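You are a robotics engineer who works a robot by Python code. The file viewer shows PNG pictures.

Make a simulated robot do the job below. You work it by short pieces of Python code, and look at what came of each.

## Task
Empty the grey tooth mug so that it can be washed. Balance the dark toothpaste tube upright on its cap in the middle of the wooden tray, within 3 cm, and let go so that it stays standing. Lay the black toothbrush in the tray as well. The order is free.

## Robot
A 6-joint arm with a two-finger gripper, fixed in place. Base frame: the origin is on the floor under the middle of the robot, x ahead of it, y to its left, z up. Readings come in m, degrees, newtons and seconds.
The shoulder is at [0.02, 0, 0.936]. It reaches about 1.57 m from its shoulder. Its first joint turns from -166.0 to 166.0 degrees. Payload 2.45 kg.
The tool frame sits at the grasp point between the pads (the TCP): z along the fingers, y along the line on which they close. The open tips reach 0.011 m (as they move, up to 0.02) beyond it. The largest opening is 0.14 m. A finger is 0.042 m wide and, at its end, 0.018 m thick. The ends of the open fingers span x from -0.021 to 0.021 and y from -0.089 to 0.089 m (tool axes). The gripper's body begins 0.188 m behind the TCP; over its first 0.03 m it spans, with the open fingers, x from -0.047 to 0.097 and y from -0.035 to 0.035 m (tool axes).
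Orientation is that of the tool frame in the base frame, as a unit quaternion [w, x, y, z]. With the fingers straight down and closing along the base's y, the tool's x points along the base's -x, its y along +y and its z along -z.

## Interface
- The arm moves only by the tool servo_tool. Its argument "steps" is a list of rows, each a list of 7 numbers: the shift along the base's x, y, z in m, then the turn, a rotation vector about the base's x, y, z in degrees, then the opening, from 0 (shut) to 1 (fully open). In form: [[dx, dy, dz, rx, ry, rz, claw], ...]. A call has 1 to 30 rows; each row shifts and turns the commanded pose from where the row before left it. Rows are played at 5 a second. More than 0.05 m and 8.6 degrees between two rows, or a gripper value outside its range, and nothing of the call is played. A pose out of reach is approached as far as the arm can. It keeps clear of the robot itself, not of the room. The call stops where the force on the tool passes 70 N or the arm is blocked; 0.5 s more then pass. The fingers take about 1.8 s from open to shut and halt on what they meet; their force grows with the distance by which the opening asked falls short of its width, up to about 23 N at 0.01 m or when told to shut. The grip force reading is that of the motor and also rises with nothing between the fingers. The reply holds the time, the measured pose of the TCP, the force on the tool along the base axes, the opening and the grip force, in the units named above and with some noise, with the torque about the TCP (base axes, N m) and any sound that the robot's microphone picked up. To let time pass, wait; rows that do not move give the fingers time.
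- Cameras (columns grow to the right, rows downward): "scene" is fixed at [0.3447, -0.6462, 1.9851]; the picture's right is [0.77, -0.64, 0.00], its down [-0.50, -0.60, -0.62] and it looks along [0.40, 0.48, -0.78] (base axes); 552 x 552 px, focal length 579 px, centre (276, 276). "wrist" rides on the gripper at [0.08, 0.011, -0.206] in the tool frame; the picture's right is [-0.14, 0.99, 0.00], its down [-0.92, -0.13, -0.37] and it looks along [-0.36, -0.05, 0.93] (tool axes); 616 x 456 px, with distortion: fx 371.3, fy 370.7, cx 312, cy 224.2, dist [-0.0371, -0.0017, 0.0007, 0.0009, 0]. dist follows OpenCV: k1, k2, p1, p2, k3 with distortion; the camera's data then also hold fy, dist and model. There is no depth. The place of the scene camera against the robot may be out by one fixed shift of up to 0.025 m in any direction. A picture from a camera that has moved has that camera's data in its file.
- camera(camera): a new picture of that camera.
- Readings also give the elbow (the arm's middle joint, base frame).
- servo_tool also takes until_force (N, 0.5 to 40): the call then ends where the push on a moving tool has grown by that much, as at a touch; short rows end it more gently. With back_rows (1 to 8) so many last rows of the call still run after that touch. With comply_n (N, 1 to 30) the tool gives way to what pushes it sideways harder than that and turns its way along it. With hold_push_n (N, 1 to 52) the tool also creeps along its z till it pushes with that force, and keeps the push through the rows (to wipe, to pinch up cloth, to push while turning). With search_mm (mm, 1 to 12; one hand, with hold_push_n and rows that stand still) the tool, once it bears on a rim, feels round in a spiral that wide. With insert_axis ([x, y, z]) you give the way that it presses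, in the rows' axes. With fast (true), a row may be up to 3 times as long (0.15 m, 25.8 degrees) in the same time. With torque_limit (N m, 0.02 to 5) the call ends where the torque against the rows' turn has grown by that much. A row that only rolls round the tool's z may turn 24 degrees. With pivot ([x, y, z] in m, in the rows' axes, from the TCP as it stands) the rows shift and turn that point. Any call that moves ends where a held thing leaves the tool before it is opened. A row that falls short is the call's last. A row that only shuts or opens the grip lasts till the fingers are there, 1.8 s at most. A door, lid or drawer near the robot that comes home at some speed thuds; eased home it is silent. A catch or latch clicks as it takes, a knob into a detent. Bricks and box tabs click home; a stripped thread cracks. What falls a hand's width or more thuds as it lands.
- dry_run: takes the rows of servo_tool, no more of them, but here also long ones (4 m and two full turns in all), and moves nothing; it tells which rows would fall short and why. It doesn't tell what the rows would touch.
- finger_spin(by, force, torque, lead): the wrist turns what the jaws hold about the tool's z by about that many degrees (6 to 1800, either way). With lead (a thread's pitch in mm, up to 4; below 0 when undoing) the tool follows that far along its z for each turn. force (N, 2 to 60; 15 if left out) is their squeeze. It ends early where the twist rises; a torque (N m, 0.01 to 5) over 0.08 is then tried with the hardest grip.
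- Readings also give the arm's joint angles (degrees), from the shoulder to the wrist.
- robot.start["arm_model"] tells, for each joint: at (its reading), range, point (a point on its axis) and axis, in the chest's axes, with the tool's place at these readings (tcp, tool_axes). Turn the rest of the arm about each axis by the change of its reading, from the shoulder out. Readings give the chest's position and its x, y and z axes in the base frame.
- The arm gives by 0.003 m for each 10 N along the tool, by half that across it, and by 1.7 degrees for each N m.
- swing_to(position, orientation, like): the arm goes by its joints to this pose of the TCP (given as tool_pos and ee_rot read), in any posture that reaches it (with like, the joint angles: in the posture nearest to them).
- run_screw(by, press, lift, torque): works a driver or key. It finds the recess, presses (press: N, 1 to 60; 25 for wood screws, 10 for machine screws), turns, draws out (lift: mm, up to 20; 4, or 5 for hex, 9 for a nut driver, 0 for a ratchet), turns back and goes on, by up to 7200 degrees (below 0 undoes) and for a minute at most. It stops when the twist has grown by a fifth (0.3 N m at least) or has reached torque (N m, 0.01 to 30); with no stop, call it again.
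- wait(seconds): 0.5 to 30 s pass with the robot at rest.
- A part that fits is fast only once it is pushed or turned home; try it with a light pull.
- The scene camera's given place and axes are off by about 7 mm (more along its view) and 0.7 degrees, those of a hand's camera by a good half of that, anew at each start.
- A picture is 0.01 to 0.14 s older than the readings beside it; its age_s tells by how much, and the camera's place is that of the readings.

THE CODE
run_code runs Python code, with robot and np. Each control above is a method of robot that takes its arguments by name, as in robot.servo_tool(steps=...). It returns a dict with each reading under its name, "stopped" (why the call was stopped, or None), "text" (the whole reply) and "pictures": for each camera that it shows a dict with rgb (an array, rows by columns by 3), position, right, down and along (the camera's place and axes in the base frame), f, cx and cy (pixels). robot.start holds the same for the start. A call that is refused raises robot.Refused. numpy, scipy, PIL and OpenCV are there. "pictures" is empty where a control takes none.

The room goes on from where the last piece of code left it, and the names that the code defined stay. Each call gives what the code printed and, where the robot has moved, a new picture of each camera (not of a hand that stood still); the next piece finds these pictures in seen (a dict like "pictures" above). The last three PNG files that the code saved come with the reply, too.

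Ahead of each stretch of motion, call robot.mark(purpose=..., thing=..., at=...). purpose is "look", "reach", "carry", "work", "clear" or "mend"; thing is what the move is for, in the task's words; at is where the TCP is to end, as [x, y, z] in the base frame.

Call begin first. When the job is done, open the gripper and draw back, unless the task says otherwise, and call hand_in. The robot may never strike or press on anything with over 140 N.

Request:
begin()

```text
The code runs in /workdir/runs/start0.
time_s: 0.0
tool_pos: [0.5892, 0.3586, 1.0726]
ee_rot: [0.001, 0.0, 1.0, 0.0]
force: [0.1, 0.9, 0.2]
wrist_torque: [-0.01, -0.04, 0.03]
gripper_width: 0.1401
finger_force: 0.1
joint angles: [-31.2, 9.6, 0.0, 109.5, 0.5, 60.6, 31.0]
elbow: [0.1584, 0.0824, 1.6201]
chest position: [-0.0008, 0.0096, 0.9388]
chest axes: [[1.0, -0.0002, 0.0008], [0.0002, 1.0, -0.01], [-0.0008, 0.01, 0.9999]]
at 0 s; pictures: scene, wrist
```

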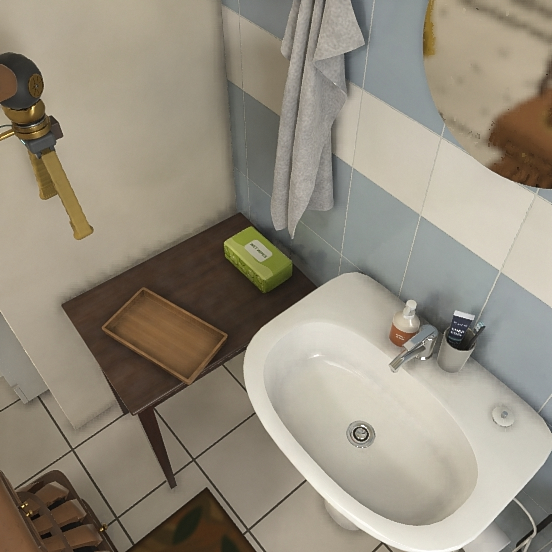

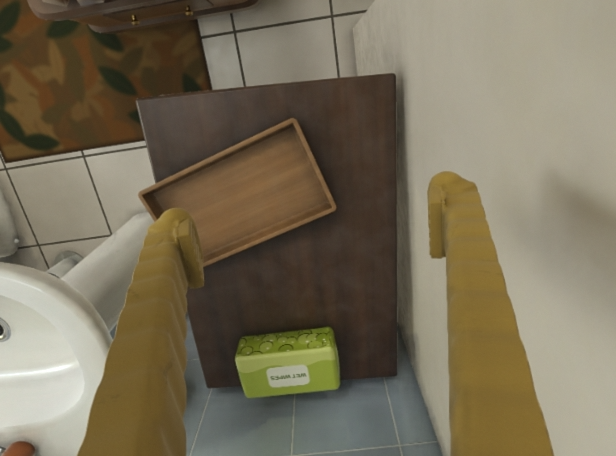

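```python
import json, cv2
from PIL import Image
s=robot.start
for k,v in s.items():
    if k!='pictures': print(k, v)
for c,p in s['pictures'].items():
    print(c,{k:(v if k!='rgb' else v.shape) for k,v in p.items()})
def crop(p,box,sc,name):
    im=Image.fromarray(np.asarray(p['rgb'],dtype=np.uint8)).crop(box)
    im=im.resize((im.width*sc,im.height*sc),Image.BICUBIC); im.save(name)
crop(s['pictures']['scene'],(380,280,520,400),7,'a.png')
crop(s['pictures']['scene'],(50,200,330,430),4,'b.png')
crop(s['pictures']['wrist'],(110,50,420,420),3,'c.png')
```

```text
stopped None
text time_s: 0.0
tool_pos: [0.5892, 0.3586, 1.0726]
ee_rot: [0.001, 0.0, 1.0, 0.0]
force: [0.1, 0.9, 0.2]
wrist_torque: [-0.01, -0.04, 0.03]
gripper_width: 0.1401
finger_force: 0.1
joint angles: [-31.2, 9.6, 0.0, 109.5, 0.5, 60.6, 31.0]
elbow: [0.1584, 0.0824, 1.6201]
chest position: [-0.0008, 0.0096, 0.9388]
chest axes: [[1.0, -0.0002, 0.0008], [0.0002, 1.0, -0.01], [-0.0008, 0.01, 0.9999]]
time_s 0.0
tool_pos [0.5892, 0.3586, 1.0726]
ee_rot [0.001, 0.0, 1.0, 0.0]
force [0.1, 0.9, 0.2]
wrist_torque [-0.01, -0.04, 0.03]
gripper_width 0.1401
finger_force 0.1
joint angles [-31.2, 9.6, 0.0, 109.5, 0.5, 60.6, 31.0]
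elbow [0.1584, 0.0824, 1.6201]
chest position [-0.0008, 0.0096, 0.9388]
chest axes [[1.0, -0.0002, 0.0008], [0.0002, 1.0, -0.01], [-0.0008, 0.01, 0.9999]]
arm_model {'at': [-31.21, 9.58, 0.0, 109.54, 0.49, 60.58, 30.97], 'range': [[-164.0, 164.0], [-84.0, 118.0], [0.0, 0.0], [2.0, 147.0], [-164.0, 164.0], [-115.0, 115.0], [-172.0, 172.0]], 'point': [[0.0206, -0.0072, -0.2193], [0.0207, -0.0093, -0.0021], [0.0508, 0.0067, 0.2051], [0.1614, 0.0688, 0.6809], [0.3129, 0.161, 0.638], [0.5922, 0.3321, 0.4575], [0.5922, 0.3335, 0.3875]], 'axis': [[-0.0008, 0.01, -0.9999], [-0.5182, 0.8552, 0.0089], [0.0, 0.0, 0.0], [-0.5182, 0.8552, 0.0089], [0.7468, 0.4575, -0.4827], [-0.5146, 0.8573, 0.0164], [-0.0001, 0.0191, -0.9998]], 'slides': [False, False, False, False, False, False, False], 'tcp': [0.5922, 0.3382, 0.1376], 'tool_axes': [[-1.0, 0.0, 0.0001], [0.0, 0.9998, 0.0191], [-0.0001, 0.0191, -0.9998]]}
scene {'position': array([ 0.3447, -0.6462,  1.9851]), 'right': array([ 0.7721, -0.6355,  0.    ]), 'down': array([-0.4973, -0.6042, -0.6226]), 'along': array([ 0.3957,  0.4807, -0.7825]), 'f': 578.9, 'cx': 276.0, 'cy': 276.0, 'age_s': 0.022, 'rgb': (552, 552, 3)}
wrist {'position': array([0.5109, 0.3702, 1.2781]), 'right': array([ 0.1368,  0.9906, -0.0011]), 'down': array([ 0.9207, -0.1267,  0.3693]), 'along': array([ 0.3657, -0.0516, -0.9293]), 'f': 371.3, 'cx': 312.0, 'cy': 224.2, 'fy': 370.7, 'dist': array([-0.0371, -0.0017,  0.0007,  0.0009,  0.    ]), 'model': 'radial', 'age_s': 0.047, 'rgb': (456, 616, 3)}
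at 0 s; pictures: a.png, b.png, c.png
```

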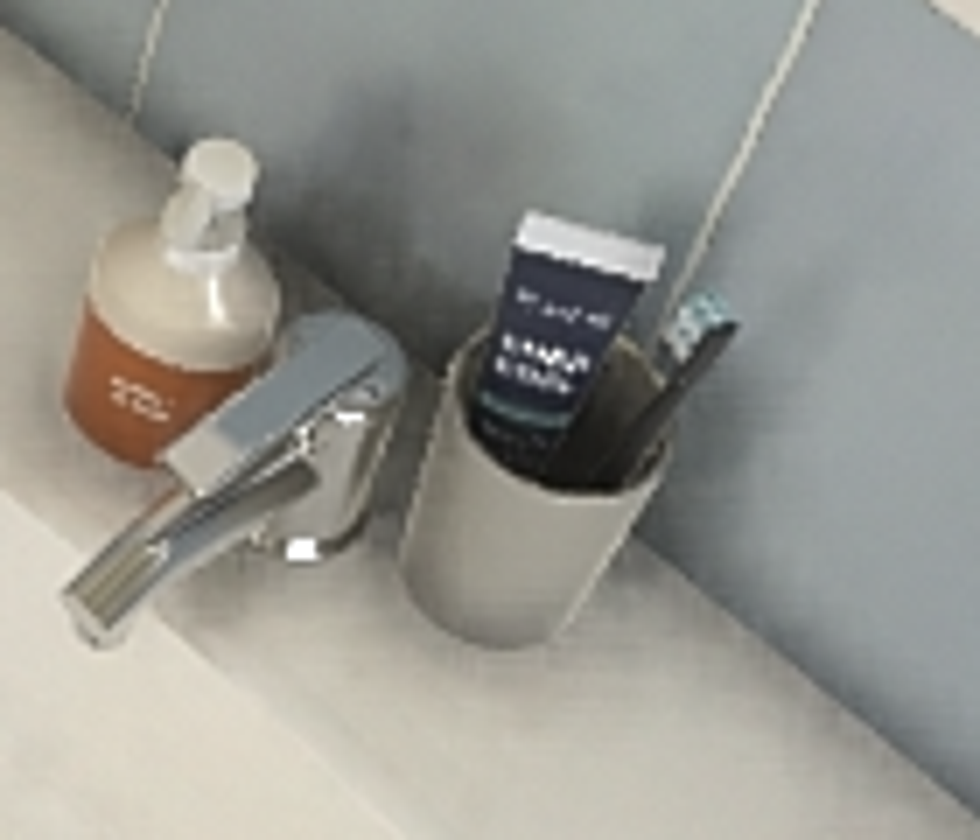

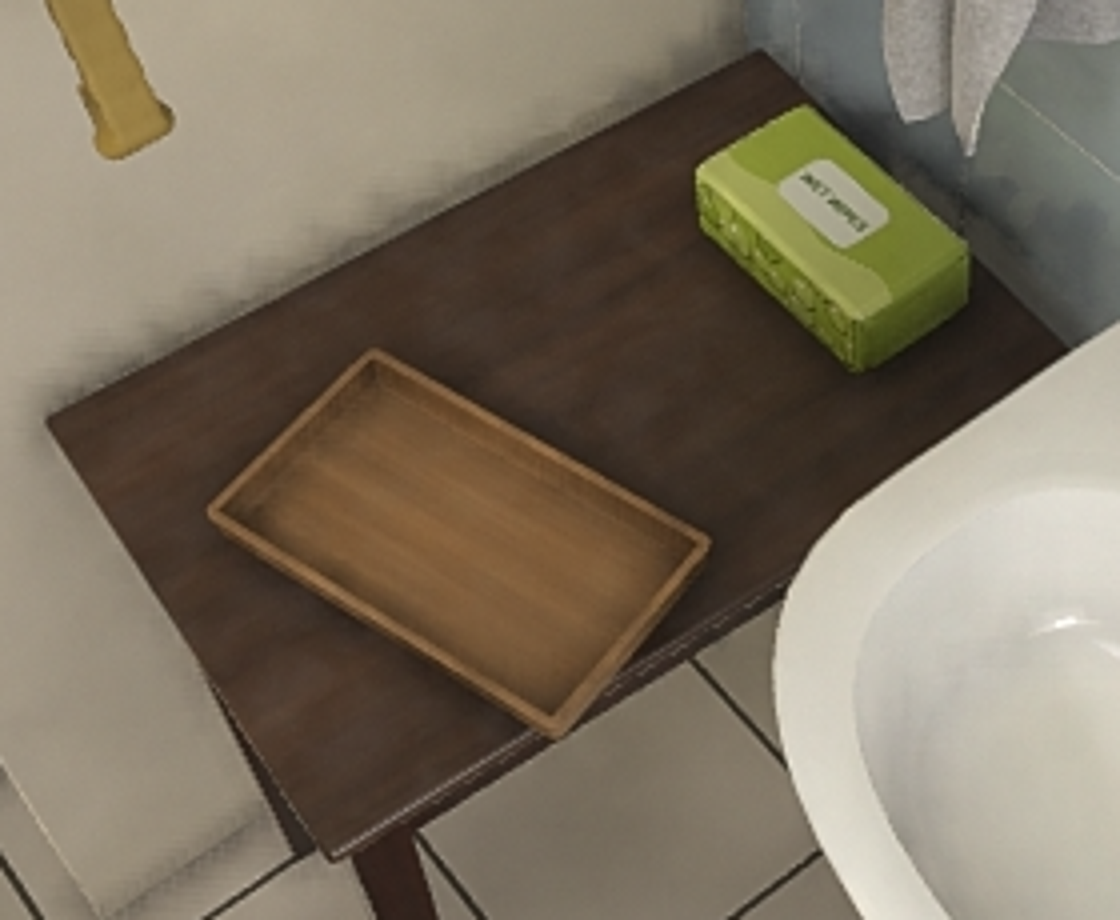

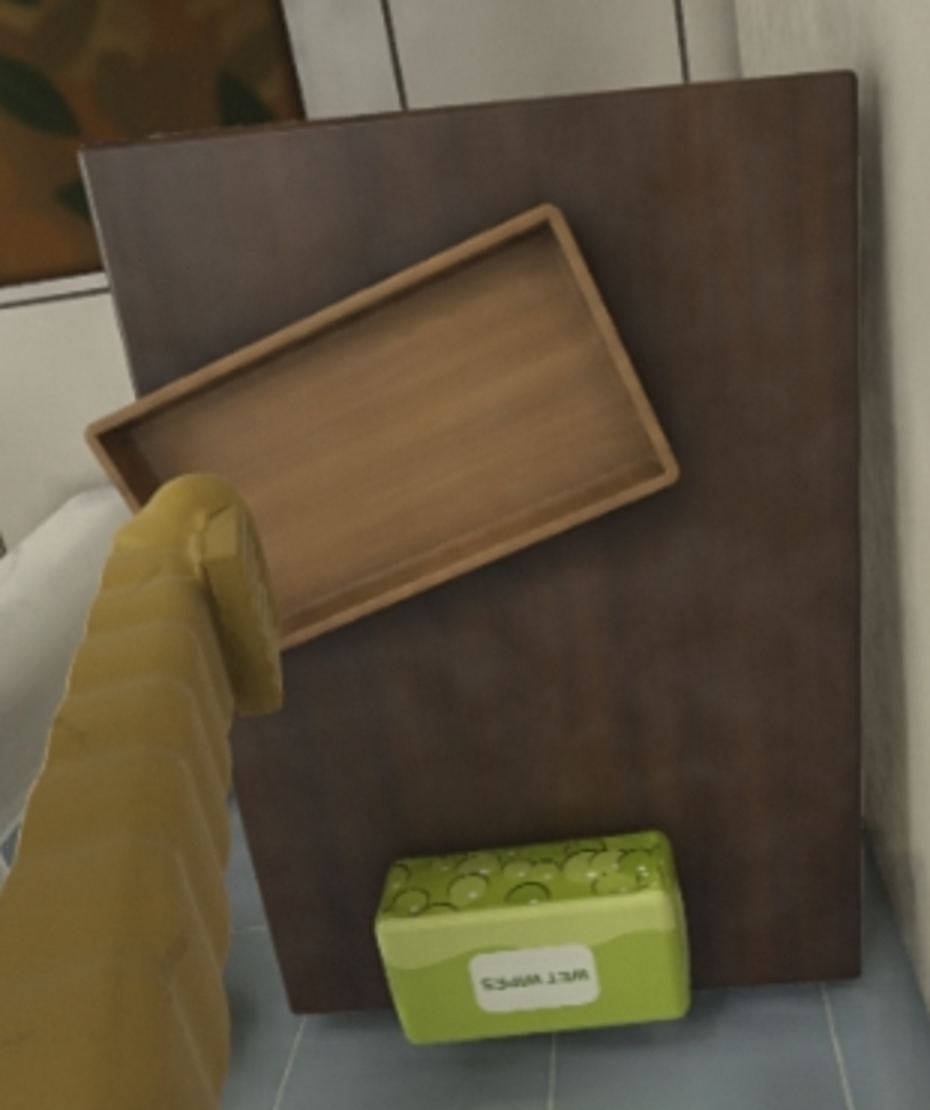

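```python
from scipy.spatial.transform import Rotation as Rot
np.set_printoptions(precision=4,suppress=True)
def ray(p,u,v):
    if 'dist' in p:
        K=np.array([[p['f'],0,p['cx']],[0,p.get('fy',p['f']),p['cy']],[0,0,1.]])
        x,y=cv2.undistortPoints(np.array([[[u,v]]],float),K,np.array(p['dist'],float))[0,0]
    else: x,y=(u-p['cx'])/p['f'],(v-p['cy'])/p['f']
    d=np.array(p['right'])*x+np.array(p['down'])*y+np.array(p['along'])
    return np.array(p['position'],float),d/np.linalg.norm(d)
def proj(p,P):
    P=np.atleast_2d(np.array(P,float))-p['position']
    c=np.stack([P@p['right'],P@p['down'],P@p['along']],1)
    K=np.array([[p['f'],0,p['cx']],[0,p.get('fy',p['f']),p['cy']],[0,0,1.]])
    uv,_=cv2.projectPoints(c,np.zeros(3),np.zeros(3),K,np.array(p.get('dist',np.zeros(5)),float))
    return uv[:,0]
def tri(*obs):
    A=np.zeros((3,3));b=np.zeros(3);rs=[]
    for p,u,v in obs:
        o,d=ray(p,u,v);M=np.eye(3)-np.outer(d,d);A+=M;b+=M@o;rs.append((o,M))
    X=np.linalg.solve(A,b)
    return X,[round(float(np.linalg.norm(M@(X-o))),4) for o,M in rs]
def onz(p,u,v,z):
    o,d=ray(p,u,v);return o+d*(z-o[2])/d[2]
def onx(p,u,v,x):
    o,d=ray(p,u,v);return o+d*(x-o[0])/d[0]
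S0=s['pictures']['scene'];W0=s['pictures']['wrist']
b=lambda x,y:(S0,50+x/4-.5,200+y/4-.5)
c=lambda x,y:(W0,110+x/3-.5,50+y/3-.5)
pairs={'trayA':(b(209,514),c(551,205)),'trayB':(b(375,349),c(679,477)),'trayC':(b(558,737),c(85,433)),
'tab1':(b(48,420),c(856,71)),'tab2':(b(331,858),c(80,149)),'tab3':(b(759,49),c(861,976)),
'wipe1':(b(697,165),c(680,892)),'wipe2':(b(859,320),c(378,922)),'wipe3':(b(806,105),c(690,1015)),'wipe4':(b(969,243),c(410,1044))}
for k,v in pairs.items(): print(k,*tri(*v))
a=lambda x,y:(S0,380+x/7-.5,280+y/7-.5)
for z in (0.8,0.85,0.9):
    print(z,'mugbase',onz(*a(490,575),z),'rim',onz(*a(563,410),z+.1),'tube top',onz(*a(595,228),z+.16))
```

```text
trayA [0.5498 0.3321 0.6574] [0.0171, 0.0171]
trayB [0.709  0.3794 0.6695] [0.017, 0.017]
trayC [0.6387 0.0415 0.6574] [0.0171, 0.0171]
tab1 [0.5052 0.5099 0.6126] [0.017, 0.017]
tab2 [0.4854 0.0735 0.6275] [0.0161, 0.0161]
tab3 [1.1062 0.4607 0.6597] [0.0149, 0.0149]
wipe1 [0.967  0.3455 0.7157] [0.0147, 0.0147]
wipe2 [0.9685 0.1545 0.7135] [0.0134, 0.0134]
wipe3 [1.0638 0.3402 0.7201] [0.0146, 0.0146]
wipe4 [1.0684 0.1554 0.7198] [0.0119, 0.0119]
0.8 mugbase [ 1.0947 -0.374   0.8   ] rim [ 1.0956 -0.3728  0.9   ] tube top [ 1.1137 -0.3515  0.96  ]
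0.85 mugbase [ 1.0631 -0.3855  0.85  ] rim [ 1.061  -0.3854  0.95  ] tube top [ 1.0762 -0.3659  1.01  ]
0.9 mugbase [ 1.0315 -0.397   0.9   ] rim [ 1.0264 -0.398   1.    ] tube top [ 1.0387 -0.3802  1.06  ]
at 0 s; pictures: none, as the robot has not moved
```

```python
from PIL import ImageDraw
def Rq(q): return Rot.from_quat([q[1],q[2],q[3],q[0]])
def show(p,box,sc,name,pts=None,lines=None,rot=False,gain=1):
    arr=np.asarray(p['rgb'],dtype=float)
    if gain!=1: arr=255*(arr/255)**(1/gain)
    im=Image.fromarray(arr.astype(np.uint8)).crop(box)
    im=im.resize((im.width*sc,im.height*sc),Image.BICUBIC);d=ImageDraw.Draw(im)
    f=lambda uv:((uv[0]+.5-box[0])*sc,(uv[1]+.5-box[1])*sc)
    if pts is not None:
        for uv in proj(p,pts):
            x,y=f(uv);d.ellipse((x-3,y-3,x+3,y+3),outline='red')
    for L in (lines or []):
        d.line([f(uv) for uv in proj(p,L)],fill='lime')
    if rot: im=im.rotate(180)
    im.save(name)
P0=np.array(s['tool_pos']);R0=Rq(s['ee_rot'])
tips=np.array([[x,y,0.011] for x in(-.021,.021) for y in(-.089,-.07,.07,.089)])
show(S0,(0,40,140,260),5,'a.png',pts=P0+R0.apply(tips))
show(W0,(0,0,616,456),2,'b.png',pts=P0+R0.apply(np.vstack([tips,[0,0,0]])))
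Rdown=Rot.from_matrix(np.array([[-1,0,0],[0,1,0],[0,0,-1.]]))
def Rt(pitch,yaw=0): return Rot.from_euler('z',yaw,degrees=True)*Rot.from_euler('y',-pitch,degrees=True)*Rdown
print(Rt(50).as_matrix())
rv=(Rt(50)*R0.inv()).as_rotvec(degrees=True)
print(robot.dry_run(steps=[[*(np.array([.88,-.40,1.13])-P0),*rv,.5],[.17,0,-.13,0,0,0,.5]])['text'])
```

```text
[[-0.6428  0.      0.766 ]
 [ 0.      1.      0.    ]
 [-0.766   0.     -0.6428]]
every row is in reach
at 0 s; pictures: scene, wrist, a.png, b.png
```

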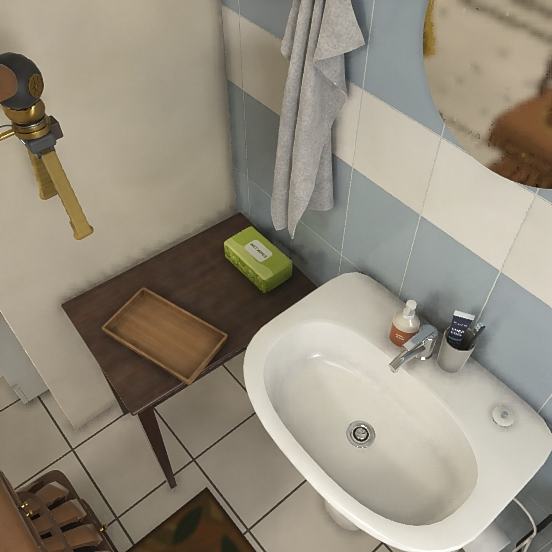

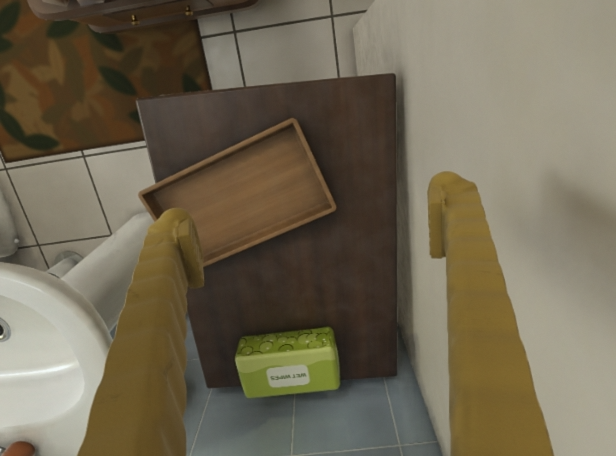

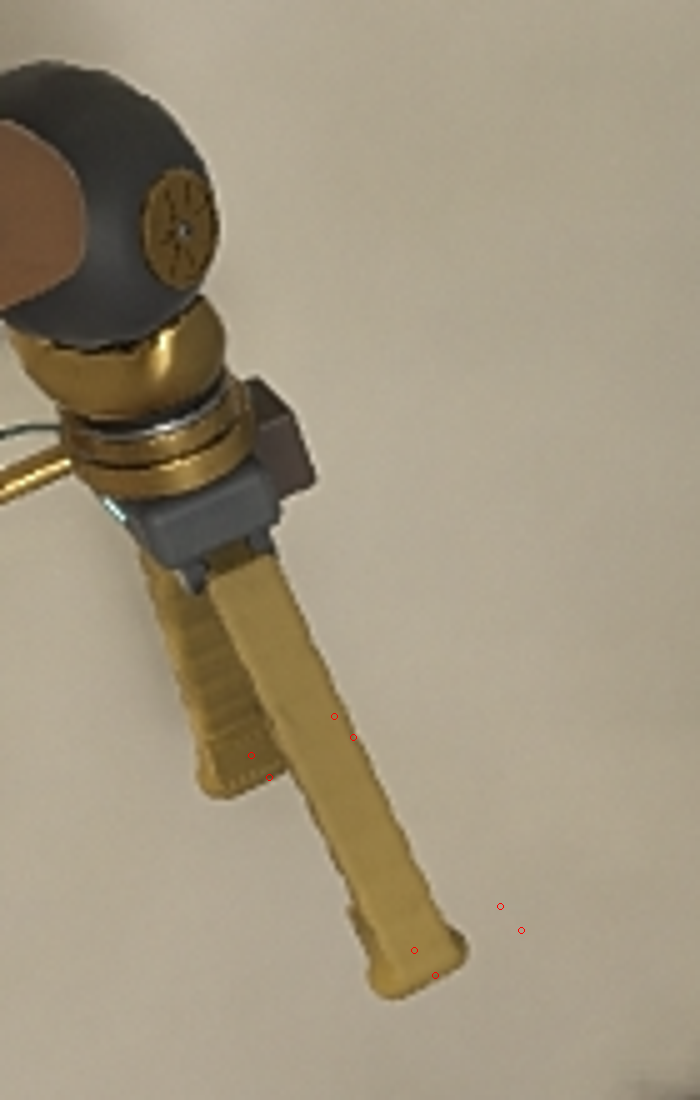

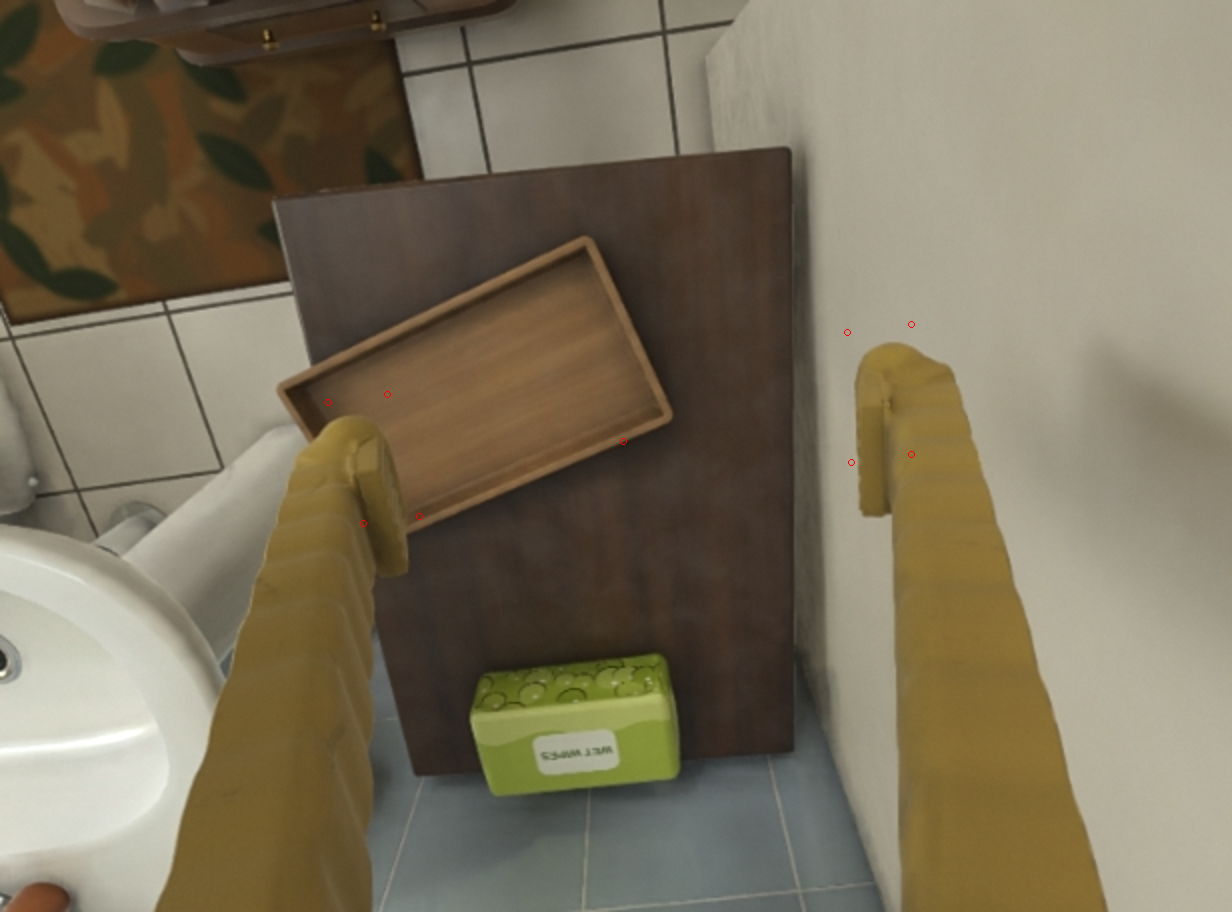

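```python
last=s
LOG=[dict(r=s,W=W0,S=S0)]
cmdP=P0.copy();cmdR=R0;cmdG=1.0
def plan(way,R1=None,g=None,v=0.04,w=6.5,ease=True,n=None,rspan=(0,1),gspan=(0,1)):
    """smooth path through control points (Bezier), from the commanded pose"""
    pts=np.vstack([cmdP]+[np.array(q,float) for q in way])
    from math import comb
    t=np.linspace(0,1,400)[:,None];m=len(pts)-1
    C=sum(comb(m,i)*t**i*(1-t)**(m-i)*pts[i] for i in range(m+1))
    L=np.r_[0,np.cumsum(np.linalg.norm(np.diff(C,axis=0),axis=1))]
    R1=cmdR if R1 is None else R1; g=cmdG if g is None else g
    rv=(R1*cmdR.inv()).as_rotvec()
    N=n or 2
    while True:
        k=np.arange(N)
        wt=np.minimum(1,np.minimum((k+1)/3.5,(N-k)/3.5)) if ease else np.ones(N)
        u=np.r_[0,np.cumsum(wt)]/wt.sum()
        P=np.stack([np.interp(u*L[-1],L,C[:,i]) for i in range(3)],1)
        ur=np.clip((u-rspan[0])/(rspan[1]-rspan[0]),0,1);ug=np.clip((u-gspan[0])/(gspan[1]-gspan[0]),0,1)
        dP=np.diff(P,axis=0);dR=np.degrees(np.diff(ur)[:,None]*rv)
        if np.linalg.norm(dP,axis=1).max()<=v and np.linalg.norm(dR,axis=1).max()<=w: break
        N+=1
    G=cmdG+(g-cmdG)*ug[1:]
    return np.c_[dP,dR,G]
def play(rows,quiet=False,**kw):
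    global cmdP,cmdR,cmdG,last
    rows=np.array(rows,float)
    r=robot.servo_tool(steps=rows.tolist(),**kw);last=r
    if r['stopped'] or kw:
        cmdP=np.array(r['tool_pos']);cmdR=Rq(r['ee_rot']);cmdG=rows[-1,6]
    else:
        for q in rows:
            cmdP=cmdP+q[:3];cmdR=Rot.from_rotvec(q[3:6],degrees=True)*cmdR;cmdG=q[6]
    LOG.append(dict(r=r,W=r['pictures'].get('wrist'),S=r['pictures'].get('scene')))
    if not quiet: print(len(LOG)-1,r['stopped'],'\n',r['text'],'\ncmd',cmdP,'rot err',(Rq(r['ee_rot'])*cmdR.inv()).as_rotvec(degrees=True))
    return r
robot.mark(purpose='reach',thing='black toothbrush',at=[1.05,-0.40,1.0])
rows=plan([[0.80,-0.20,1.10]],Rt(42));print(len(rows))
r=play(rows)
W1=robot.camera(camera='wrist')['pictures']['wrist'];S1=robot.camera(camera='scene')['pictures']['scene']
```

```text
18
1 None 
 time_s: 4.8
tool_pos: [0.8012, -0.2005, 1.0977]
ee_rot: [0.356, 0.001, 0.934, -0.003]
force: [0.2, 0.1, -0.1]
wrist_torque: [0.01, 0.01, 0.0]
gripper_width: 0.1401
finger_force: 0.0
joint angles: [20.3, 7.5, 0.0, 119.4, 46.2, 18.8, -59.8]
elbow: [0.1527, -0.0484, 1.6216]
joints allow a turn about the tool's z of: [230.0, -110.0]
chest position: [-0.0009, 0.0094, 0.9388]
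chest axes: [[1.0, -0.0002, 0.0009], [0.0002, 1.0, -0.0098], [-0.0009, 0.0098, 1.0]] 
cmd [ 0.8 -0.2  1.1] rot err [-0.28    0.2707 -0.2303]
at 5 s; pictures: scene, wrist
```

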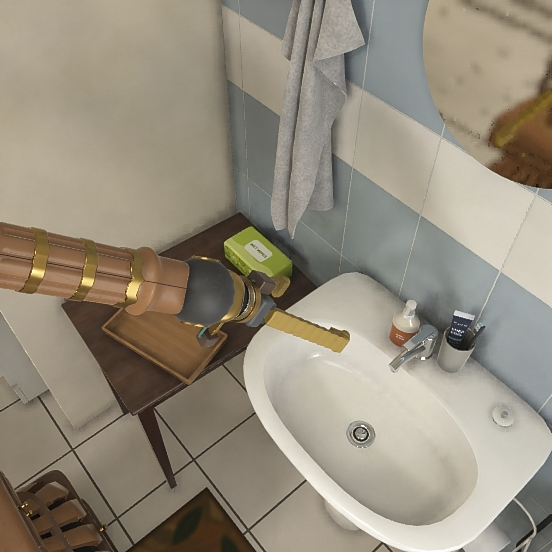

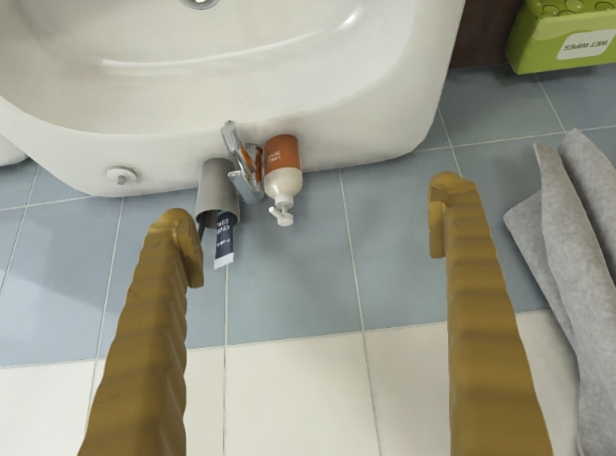

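```python
show(W1,(170,110,320,280),7,'a.png')
show(S1,(180,240,380,380),6,'b.png',pts=np.array(last['tool_pos'])+Rq(last['ee_rot']).apply(tips))
show(W1,(416,0,616,200),5,'c.png')
```

```text
at 5 s; pictures: a.png, b.png, c.png
```

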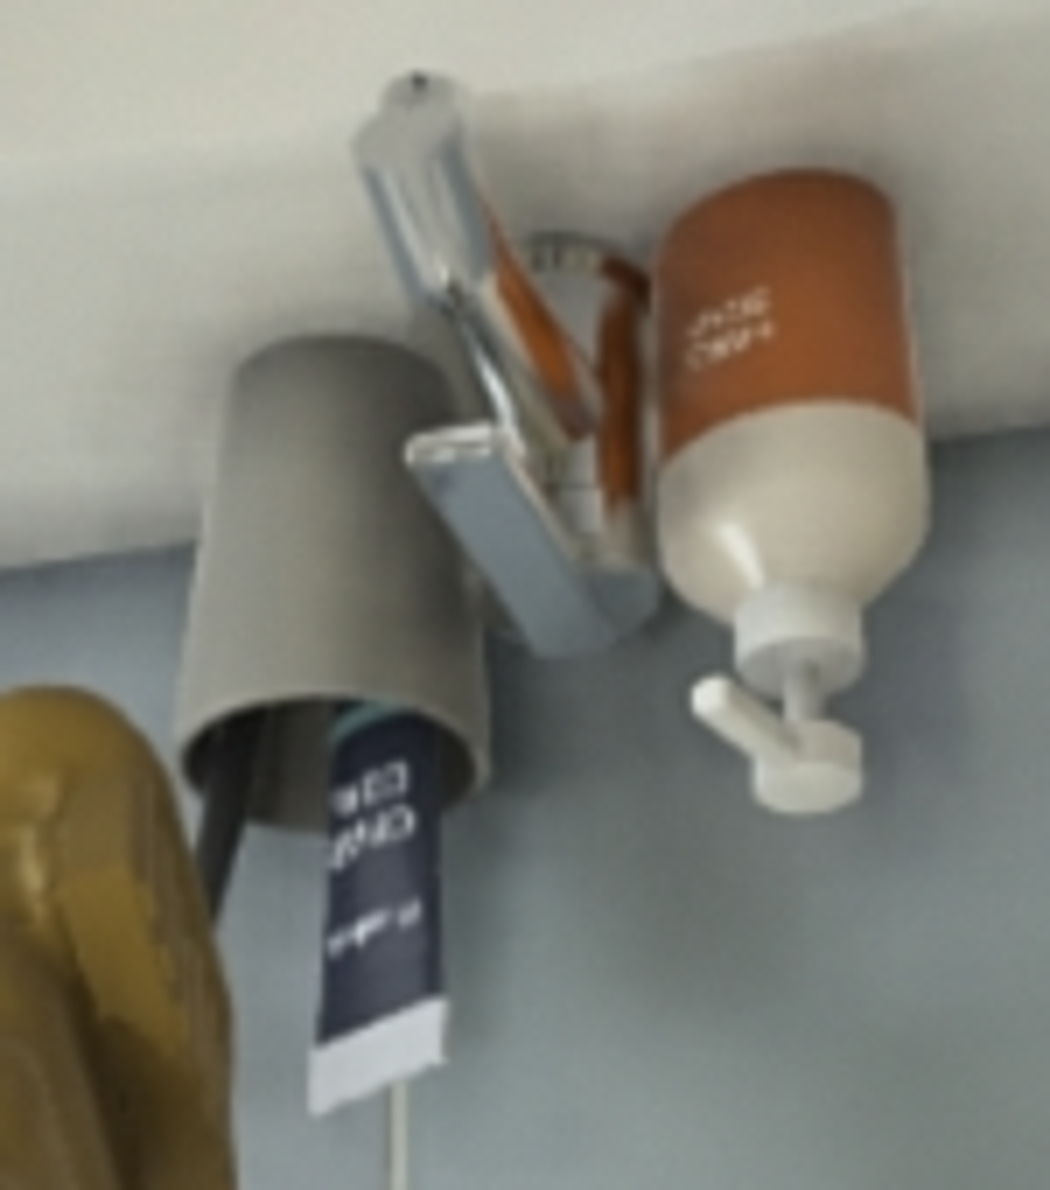

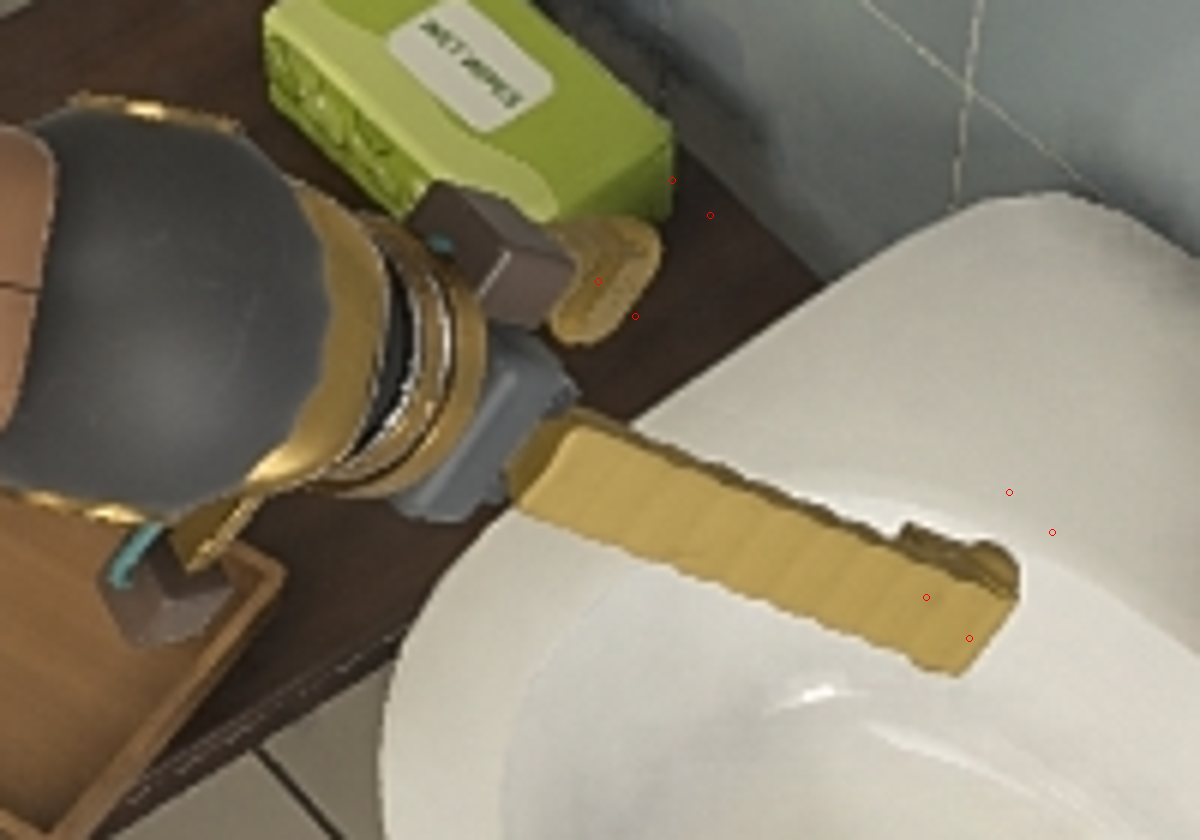

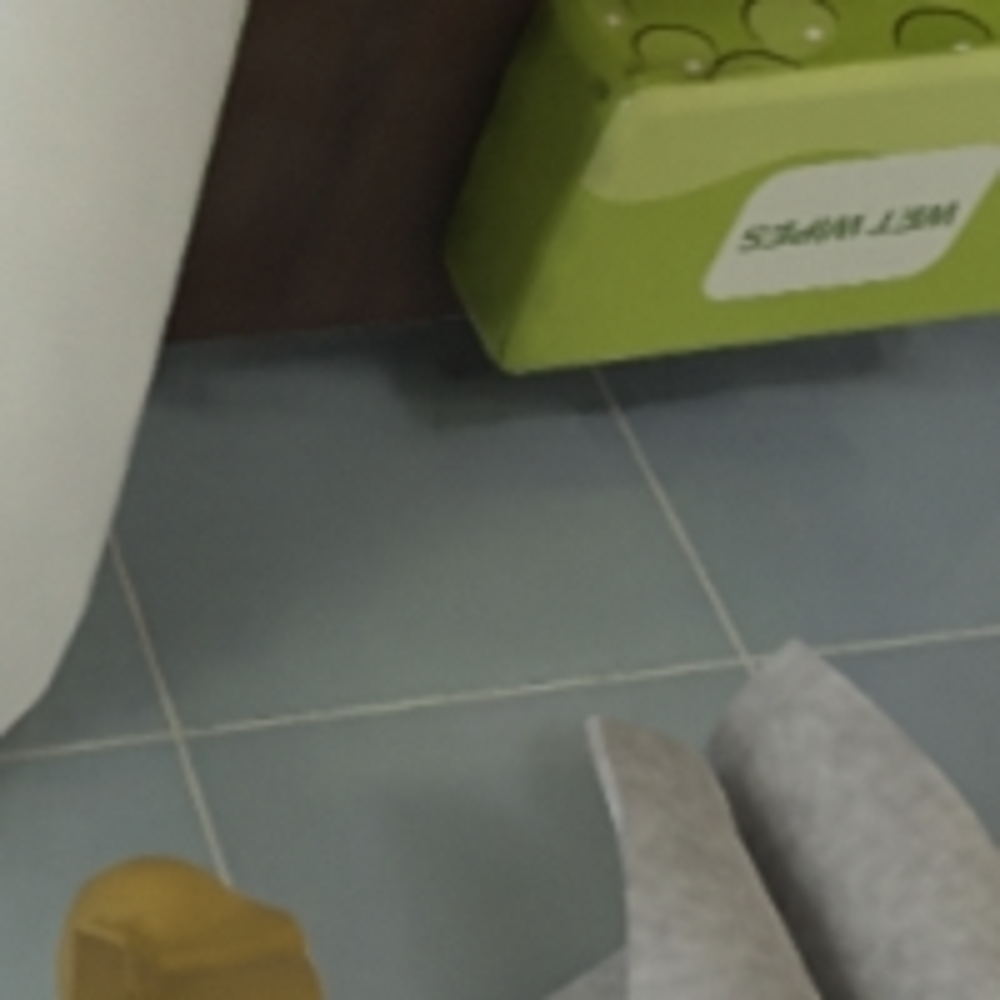

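```python
def px(p,box,sc): return lambda x,y:(p,box[0]+x/sc-.5,box[1]+y/sc-.5)
a1=px(W1,(170,110),7);c1=px(W1,(416,0),5)
pairs['tubeL']=(a(526,211),a1(446,1060));pairs['tubeR']=(a(667,247),a1(311,1116))
pairs['pump']=(a(219,170),a1(807,782));pairs['levL']=(a(159,457),a1(497,435));pairs['levR']=(a(201,492),a1(409,449))
pairs['wipe2']=(b(859,320),c(378,922),c1(622,90));pairs['wipe4']=(b(969,243),c(410,1044),c1(508,376))
pairs['label']=(b(834,203),c(534,978),c1(850,226))
for k,v in pairs.items(): print(k,*tri(*v))
print(tri(c(534,978),c1(850,226)))
show(S0,(320,140,552,330),5,'a.png');show(W1,(200,290,400,380),5,'b.png');show(S0,(320,370,552,470),5,'c.png')
```

```text
trayA [0.5498 0.3321 0.6574] [0.0171, 0.0171]
trayB [0.709  0.3794 0.6695] [0.017, 0.017]
trayC [0.6387 0.0415 0.6574] [0.0171, 0.0171]
tab1 [0.5052 0.5099 0.6126] [0.017, 0.017]
tab2 [0.4854 0.0735 0.6275] [0.0161, 0.0161]
tab3 [1.1062 0.4607 0.6597] [0.0149, 0.0149]
wipe1 [0.967  0.3455 0.7157] [0.0147, 0.0147]
wipe2 [0.9718 0.1535 0.7153] [0.0167, 0.0102, 0.0074]
wipe3 [1.0638 0.3402 0.7201] [0.0146, 0.0146]
wipe4 [1.0713 0.154  0.7227] [0.0154, 0.0089, 0.0082]
tubeL [ 1.0813 -0.3391  0.9958] [0.0064, 0.0064]
tubeR [ 1.1031 -0.3747  0.9959] [0.006, 0.006]
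pump [ 1.0447 -0.2572  0.962 ] [0.0069, 0.0069]
levL [ 0.9835 -0.3017  0.9134] [0.0078, 0.0078]
levR [ 0.9846 -0.3185  0.9129] [0.0078, 0.0078]
label [1.0221 0.2448 0.7246] [0.018, 0.0103, 0.0094]
(array([1.0362, 0.249 , 0.7222]), [0.0001, 0.0001])
at 5 s; pictures: a.png, b.png, c.png
```

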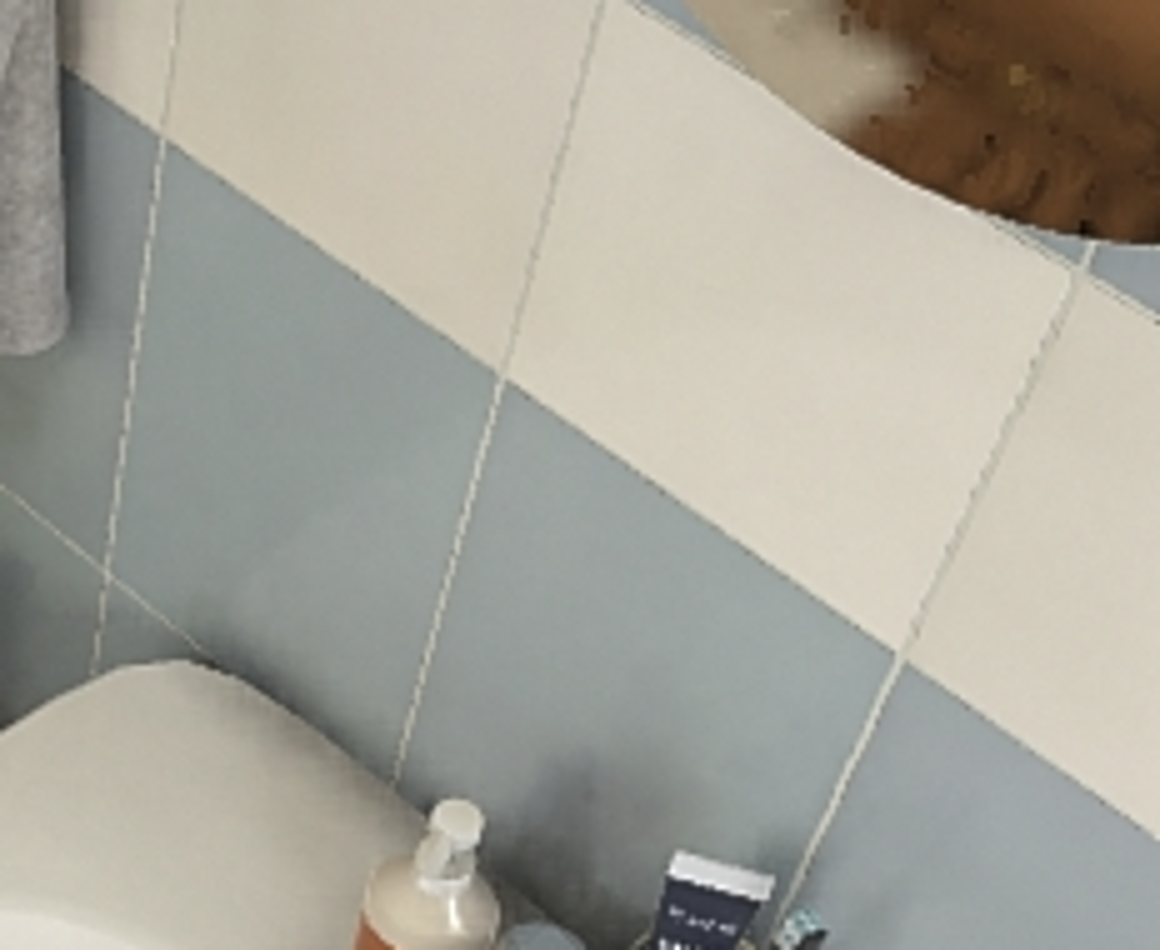

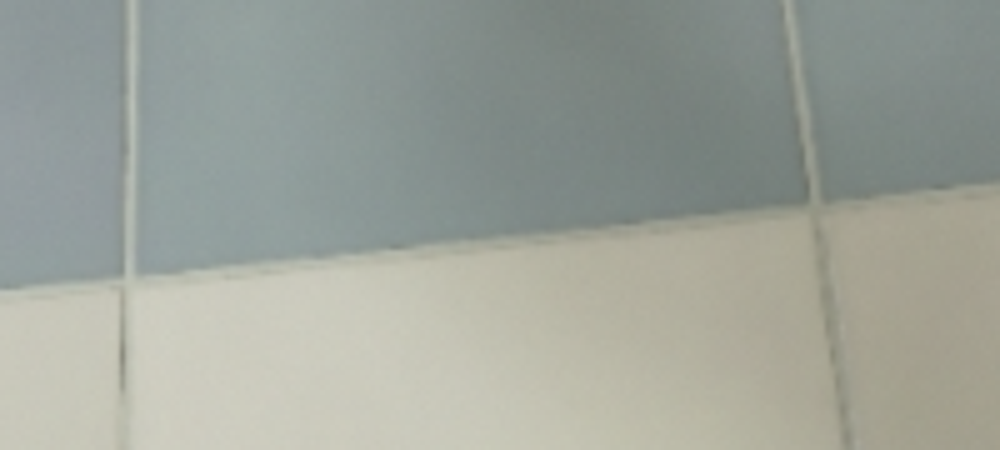

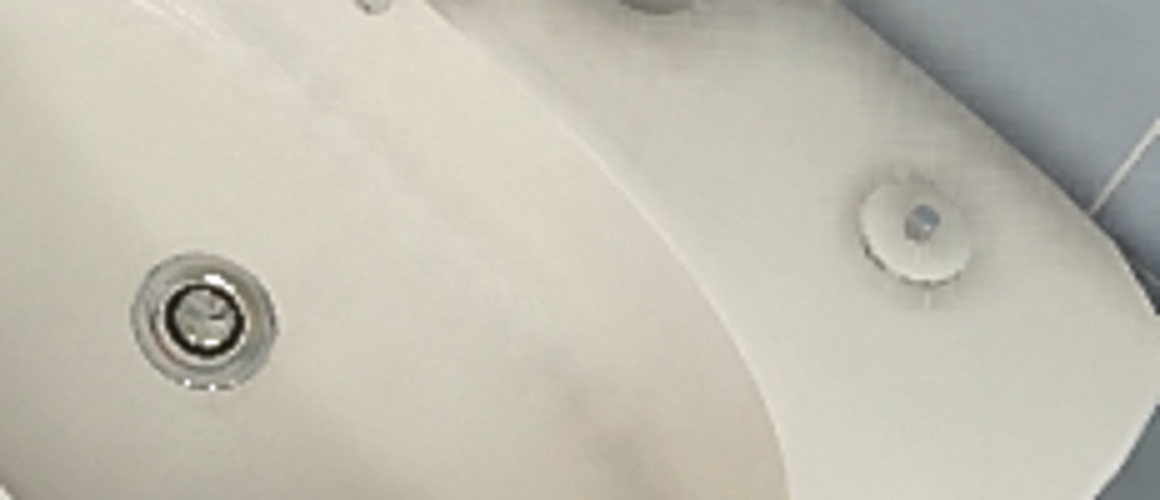

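```python
from scipy.optimize import least_squares
sa=px(S0,(320,140),5);wb=px(W1,(200,290),5)
pairs['t1']=(sa(503,376),wb(817,207));pairs['t2']=(sa(902,657),wb(128,281));pairs['t3']=(sa(108,574),c1(177,736))
pairs['plug']=(px(S0,(320,370),5)(925,219),(W1,121.5,181.5))
LOG[1]['W']=W1
def poseof(p):
    for L in LOG:
        if L['W'] is p: return np.array(L['r']['tool_pos']),Rq(L['r']['ee_rot'])
def corr(p,x):
    q=dict(p);M=np.stack([p['right'],p['down'],p['along']],1)
    if 'dist' in p: q['position']=p['position']+M@x[6:9];M=M@Rot.from_rotvec(x[9:12]).as_matrix()
    else: q['position']=p['position']+x[0:3];M=M@Rot.from_rotvec(x[3:6]).as_matrix()
    q['right'],q['down'],q['along']=M.T;return q
P1,R1_=poseof(W1)
known=[(P0+R0.apply([0,-.087,.010]),px(S0,(0,40),5)(428,980),1.2),(P0+R0.apply([0,.072,.011]),px(S0,(0,40),5)(253,781),1.5),
       (P1+R1_.apply([0,-.087,.010]),px(S0,(180,240),6)(990,636),1.2),(P1+R1_.apply([0,.076,.011]),px(S0,(180,240),6)(632,293),1.5)]
planes=[(2,['trayA','trayB','trayC'],.001),(2,['tab1','tab2','tab3'],.002),(0,['t1','t2','t3'],.003),(2,['t1','t2'],.0005),(2,['wipe1','wipe2','wipe3','wipe4'],.004)]
def BA():
    global X,PT
    keys=list(pairs);x0=np.r_[np.zeros(12),np.concatenate([tri(*pairs[k])[0] for k in keys])]
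    def res(x):
        out=[x[0:3]/.018,x[3:6]/np.radians(.6),x[6:9]/.003,x[9:12]/np.radians(.35)];cache={}
        def cp(p):
            if id(p) not in cache: cache[id(p)]=corr(p,x)
            return cache[id(p)]
        pt={k:x[12+3*i:15+3*i] for i,k in enumerate(keys)}
        for k in keys:
            for p,u,v in pairs[k]: out.append((proj(cp(p),pt[k])[0]-[u,v])/(1.6 if k.startswith('wipe') else .7))
        for P,(p,u,v),sg in known: out.append((proj(cp(p),P)[0]-[u,v])/sg)
        for ax,ks,sg in planes:
            z=np.array([pt[k][ax] for k in ks]);out.append((z-z.mean())/sg)
        return np.concatenate(out)
    o=least_squares(res,x0,loss='soft_l1',x_scale=.01);X=o.x[:12];PT={k:o.x[12+3*i:15+3*i] for i,k in enumerate(keys)}
    print('cost',o.cost,'scene',X[:3],np.degrees(X[3:6]),'wrist',X[6:9],np.degrees(X[9:12]))
    for k in keys: print(k,PT[k],[np.round(proj(corr(p,X),PT[k])[0]-[u,v],1).tolist() for p,u,v in pairs[k]])
    for P,(p,u,v),sg in known: print('known',proj(corr(p,X),P)[0]-[u,v])
BA()
C=lambda p:corr(p,X)
for z in(.97,.99,1.01): print(onz(C(S0),*a(728,322)[1:],z))
```

```text
cost 8.532182945462065 scene [ 0.009   0.0103 -0.0263] [0.92   0.4889 0.3158] wrist [ 0.0013 -0.0004  0.0012] [ 0.2441 -0.032  -0.1018]
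trayA [0.5633 0.333  0.6704] [[0.1, 0.3], [0.1, 0.0]]
trayB [0.7234 0.3828 0.6704] [[0.1, 0.3], [0.1, -0.0]]
trayC [0.6501 0.0484 0.67  ] [[0.3, -1.5], [-0.3, -0.4]]
tab1 [0.519  0.5018 0.6419] [[-0.9, -0.2], [-0.2, 0.2]]
tab2 [0.4993 0.08   0.6427] [[0.2, -0.0], [0.0, -0.1]]
tab3 [1.135  0.4723 0.6429] [[0.2, -0.0], [0.1, -0.2]]
wipe1 [0.9847 0.3509 0.7106] [[-0.5, -0.4], [-0.3, 0.2]]
wipe2 [0.9817 0.1573 0.7111] [[-0.1, 0.6], [-0.2, -0.3], [0.3, 0.6]]
wipe3 [1.0854 0.3465 0.7115] [[-0.0, -0.5], [-0.2, -0.2]]
wipe4 [1.0853 0.1591 0.7141] [[0.2, 0.6], [0.8, 0.2], [-0.4, -0.4]]
tubeL [ 1.091  -0.3352  0.9939] [[0.0, 0.1], [0.1, 0.0]]
tubeR [ 1.1111 -0.3707  0.9948] [[0.0, 0.4], [0.2, 0.1]]
pump [ 1.0594 -0.2526  0.9567] [[-0.0, -0.1], [-0.0, -0.0]]
levL [ 0.9942 -0.2973  0.9107] [[-0.0, 0.4], [0.2, 0.1]]
levR [ 0.9943 -0.3141  0.9111] [[-0.0, 0.4], [0.2, 0.2]]
label [1.0353 0.2505 0.7178] [[0.0, -0.2], [-0.0, 0.2], [-0.1, -0.3]]
t1 [ 1.1502 -0.1631  1.1003] [[-0.1, -0.2], [-0.1, 0.0]]
t2 [ 1.1509 -0.3649  1.1004] [[-0.0, -0.1], [-0.1, -0.2]]
t3 [1.1506 0.0373 0.8009] [[-0.1, -0.1], [-0.1, -0.0]]
plug [ 1.0811 -0.5252  0.8323] [[0.0, -0.1], [-0.0, -0.0]]
known [-0.335   0.2188]
known [0.7708 0.9325]
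known [-0.2785 -1.6785]
known [0.1003 0.1391]
[ 1.1232 -0.3919  0.97  ]
[ 1.1076 -0.3968  0.99  ]
[ 1.0921 -0.4018  1.01  ]
at 5 s; pictures: none, as the robot has not moved
```

```python
robot.mark(purpose='reach',thing='black toothbrush',at=[1.09,-0.40,0.97])
r=play(plan([[0.87,-0.40,1.10],[1.0,-0.408,1.035]],Rt(54,8),g=0.65,v=.035))
def snap():
    w=robot.camera(camera='wrist')['pictures']['wrist'];ws=[w['rgb'].astype(float)]
    for i in range(3): ws.append(robot.camera(camera='wrist')['pictures']['wrist']['rgb'].astype(float))
    w=dict(w);w['rgb']=np.mean(ws,0);LOG[-1]['W']=w
    sc=robot.camera(camera='scene')['pictures']['scene'];LOG[-1]['S']=sc
    return w,sc
W2,S2=snap()
show(W2,(220,90,420,330),5,'a.png')
```

```text
2 None 
 time_s: 7.8
tool_pos: [1.0006, -0.4079, 1.034]
ee_rot: [0.452, -0.063, 0.889, 0.031]
force: [0.0, -0.2, -0.2]
wrist_torque: [-0.03, 0.0, 0.02]
gripper_width: 0.0923
finger_force: 0.0
joint angles: [32.1, 30.3, 0.0, 97.8, 81.0, 32.1, -105.5]
elbow: [0.3508, -0.2109, 1.5172]
joints allow a turn about the tool's z of: [280.0, -60.0]
chest position: [-0.0009, 0.0094, 0.9388]
chest axes: [[1.0, -0.0002, 0.0008], [0.0002, 1.0, -0.0098], [-0.0008, 0.0098, 1.0]] 
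cmd [ 1.    -0.408  1.035] rot err [-0.119   0.0908  0.0536]
at 8 s; pictures: scene, wrist, a.png
```

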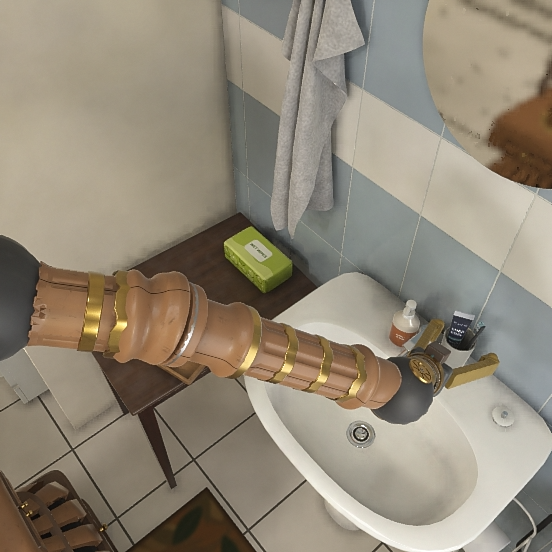

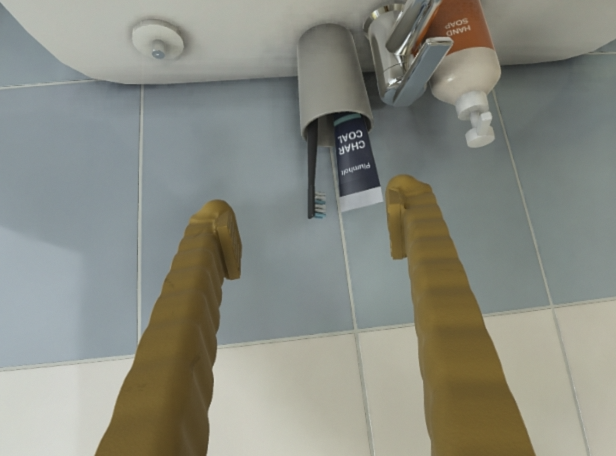

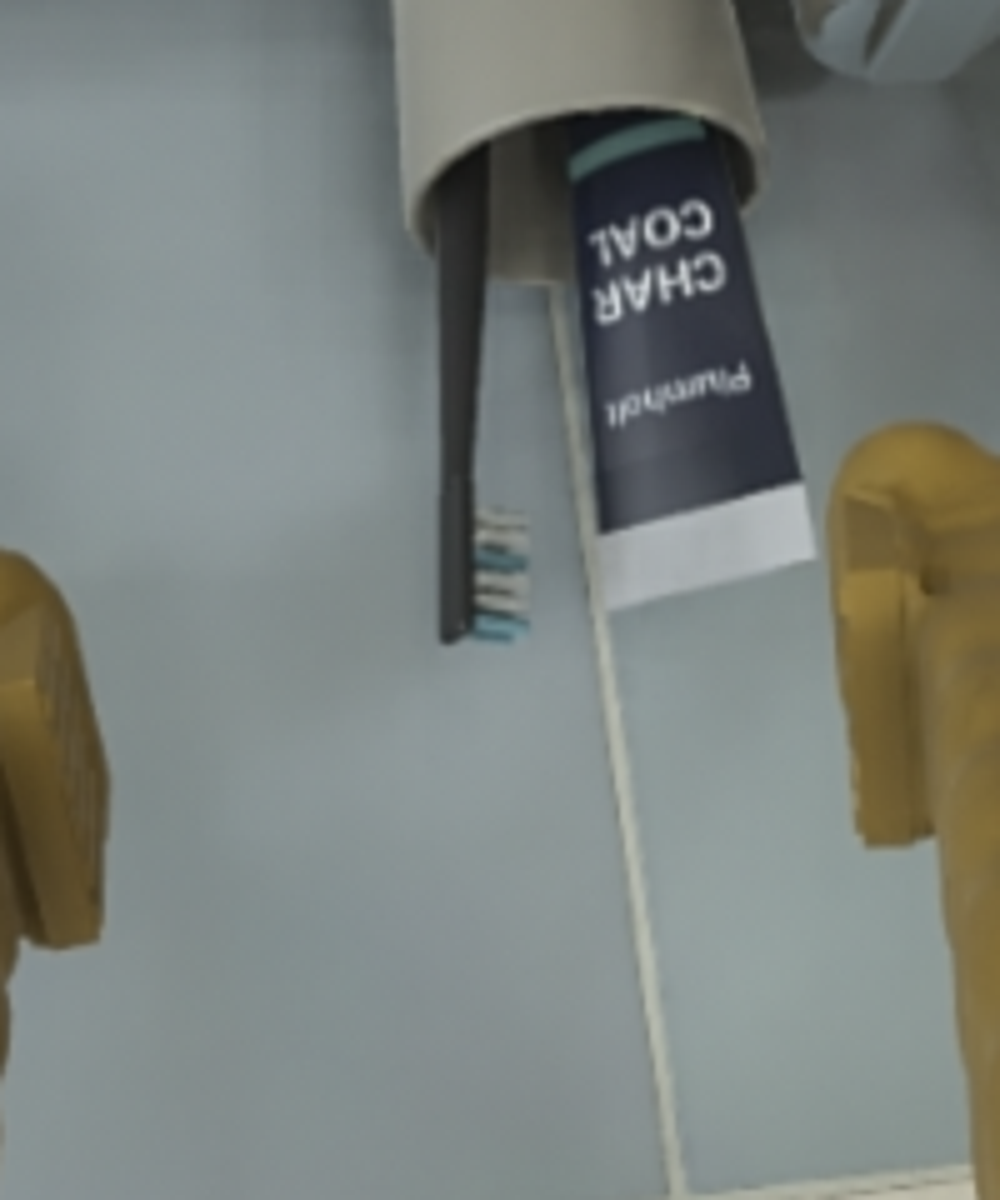

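```python
a2=px(W2,(220,90),5)
show(W2,(280,0,520,170),5,'a.png',gain=1.3);show(W2,(120,290,580,380),3,'b.png')
Sm=dict(S2);Sm['rgb']=np.mean([robot.camera(camera='scene')['pictures']['scene']['rgb'].astype(float) for i in range(6)],0)
show(Sm,(435,300,495,365),16,'c.png',gain=1.6)
```

```text
at 8 s; pictures: a.png, b.png, c.png
```

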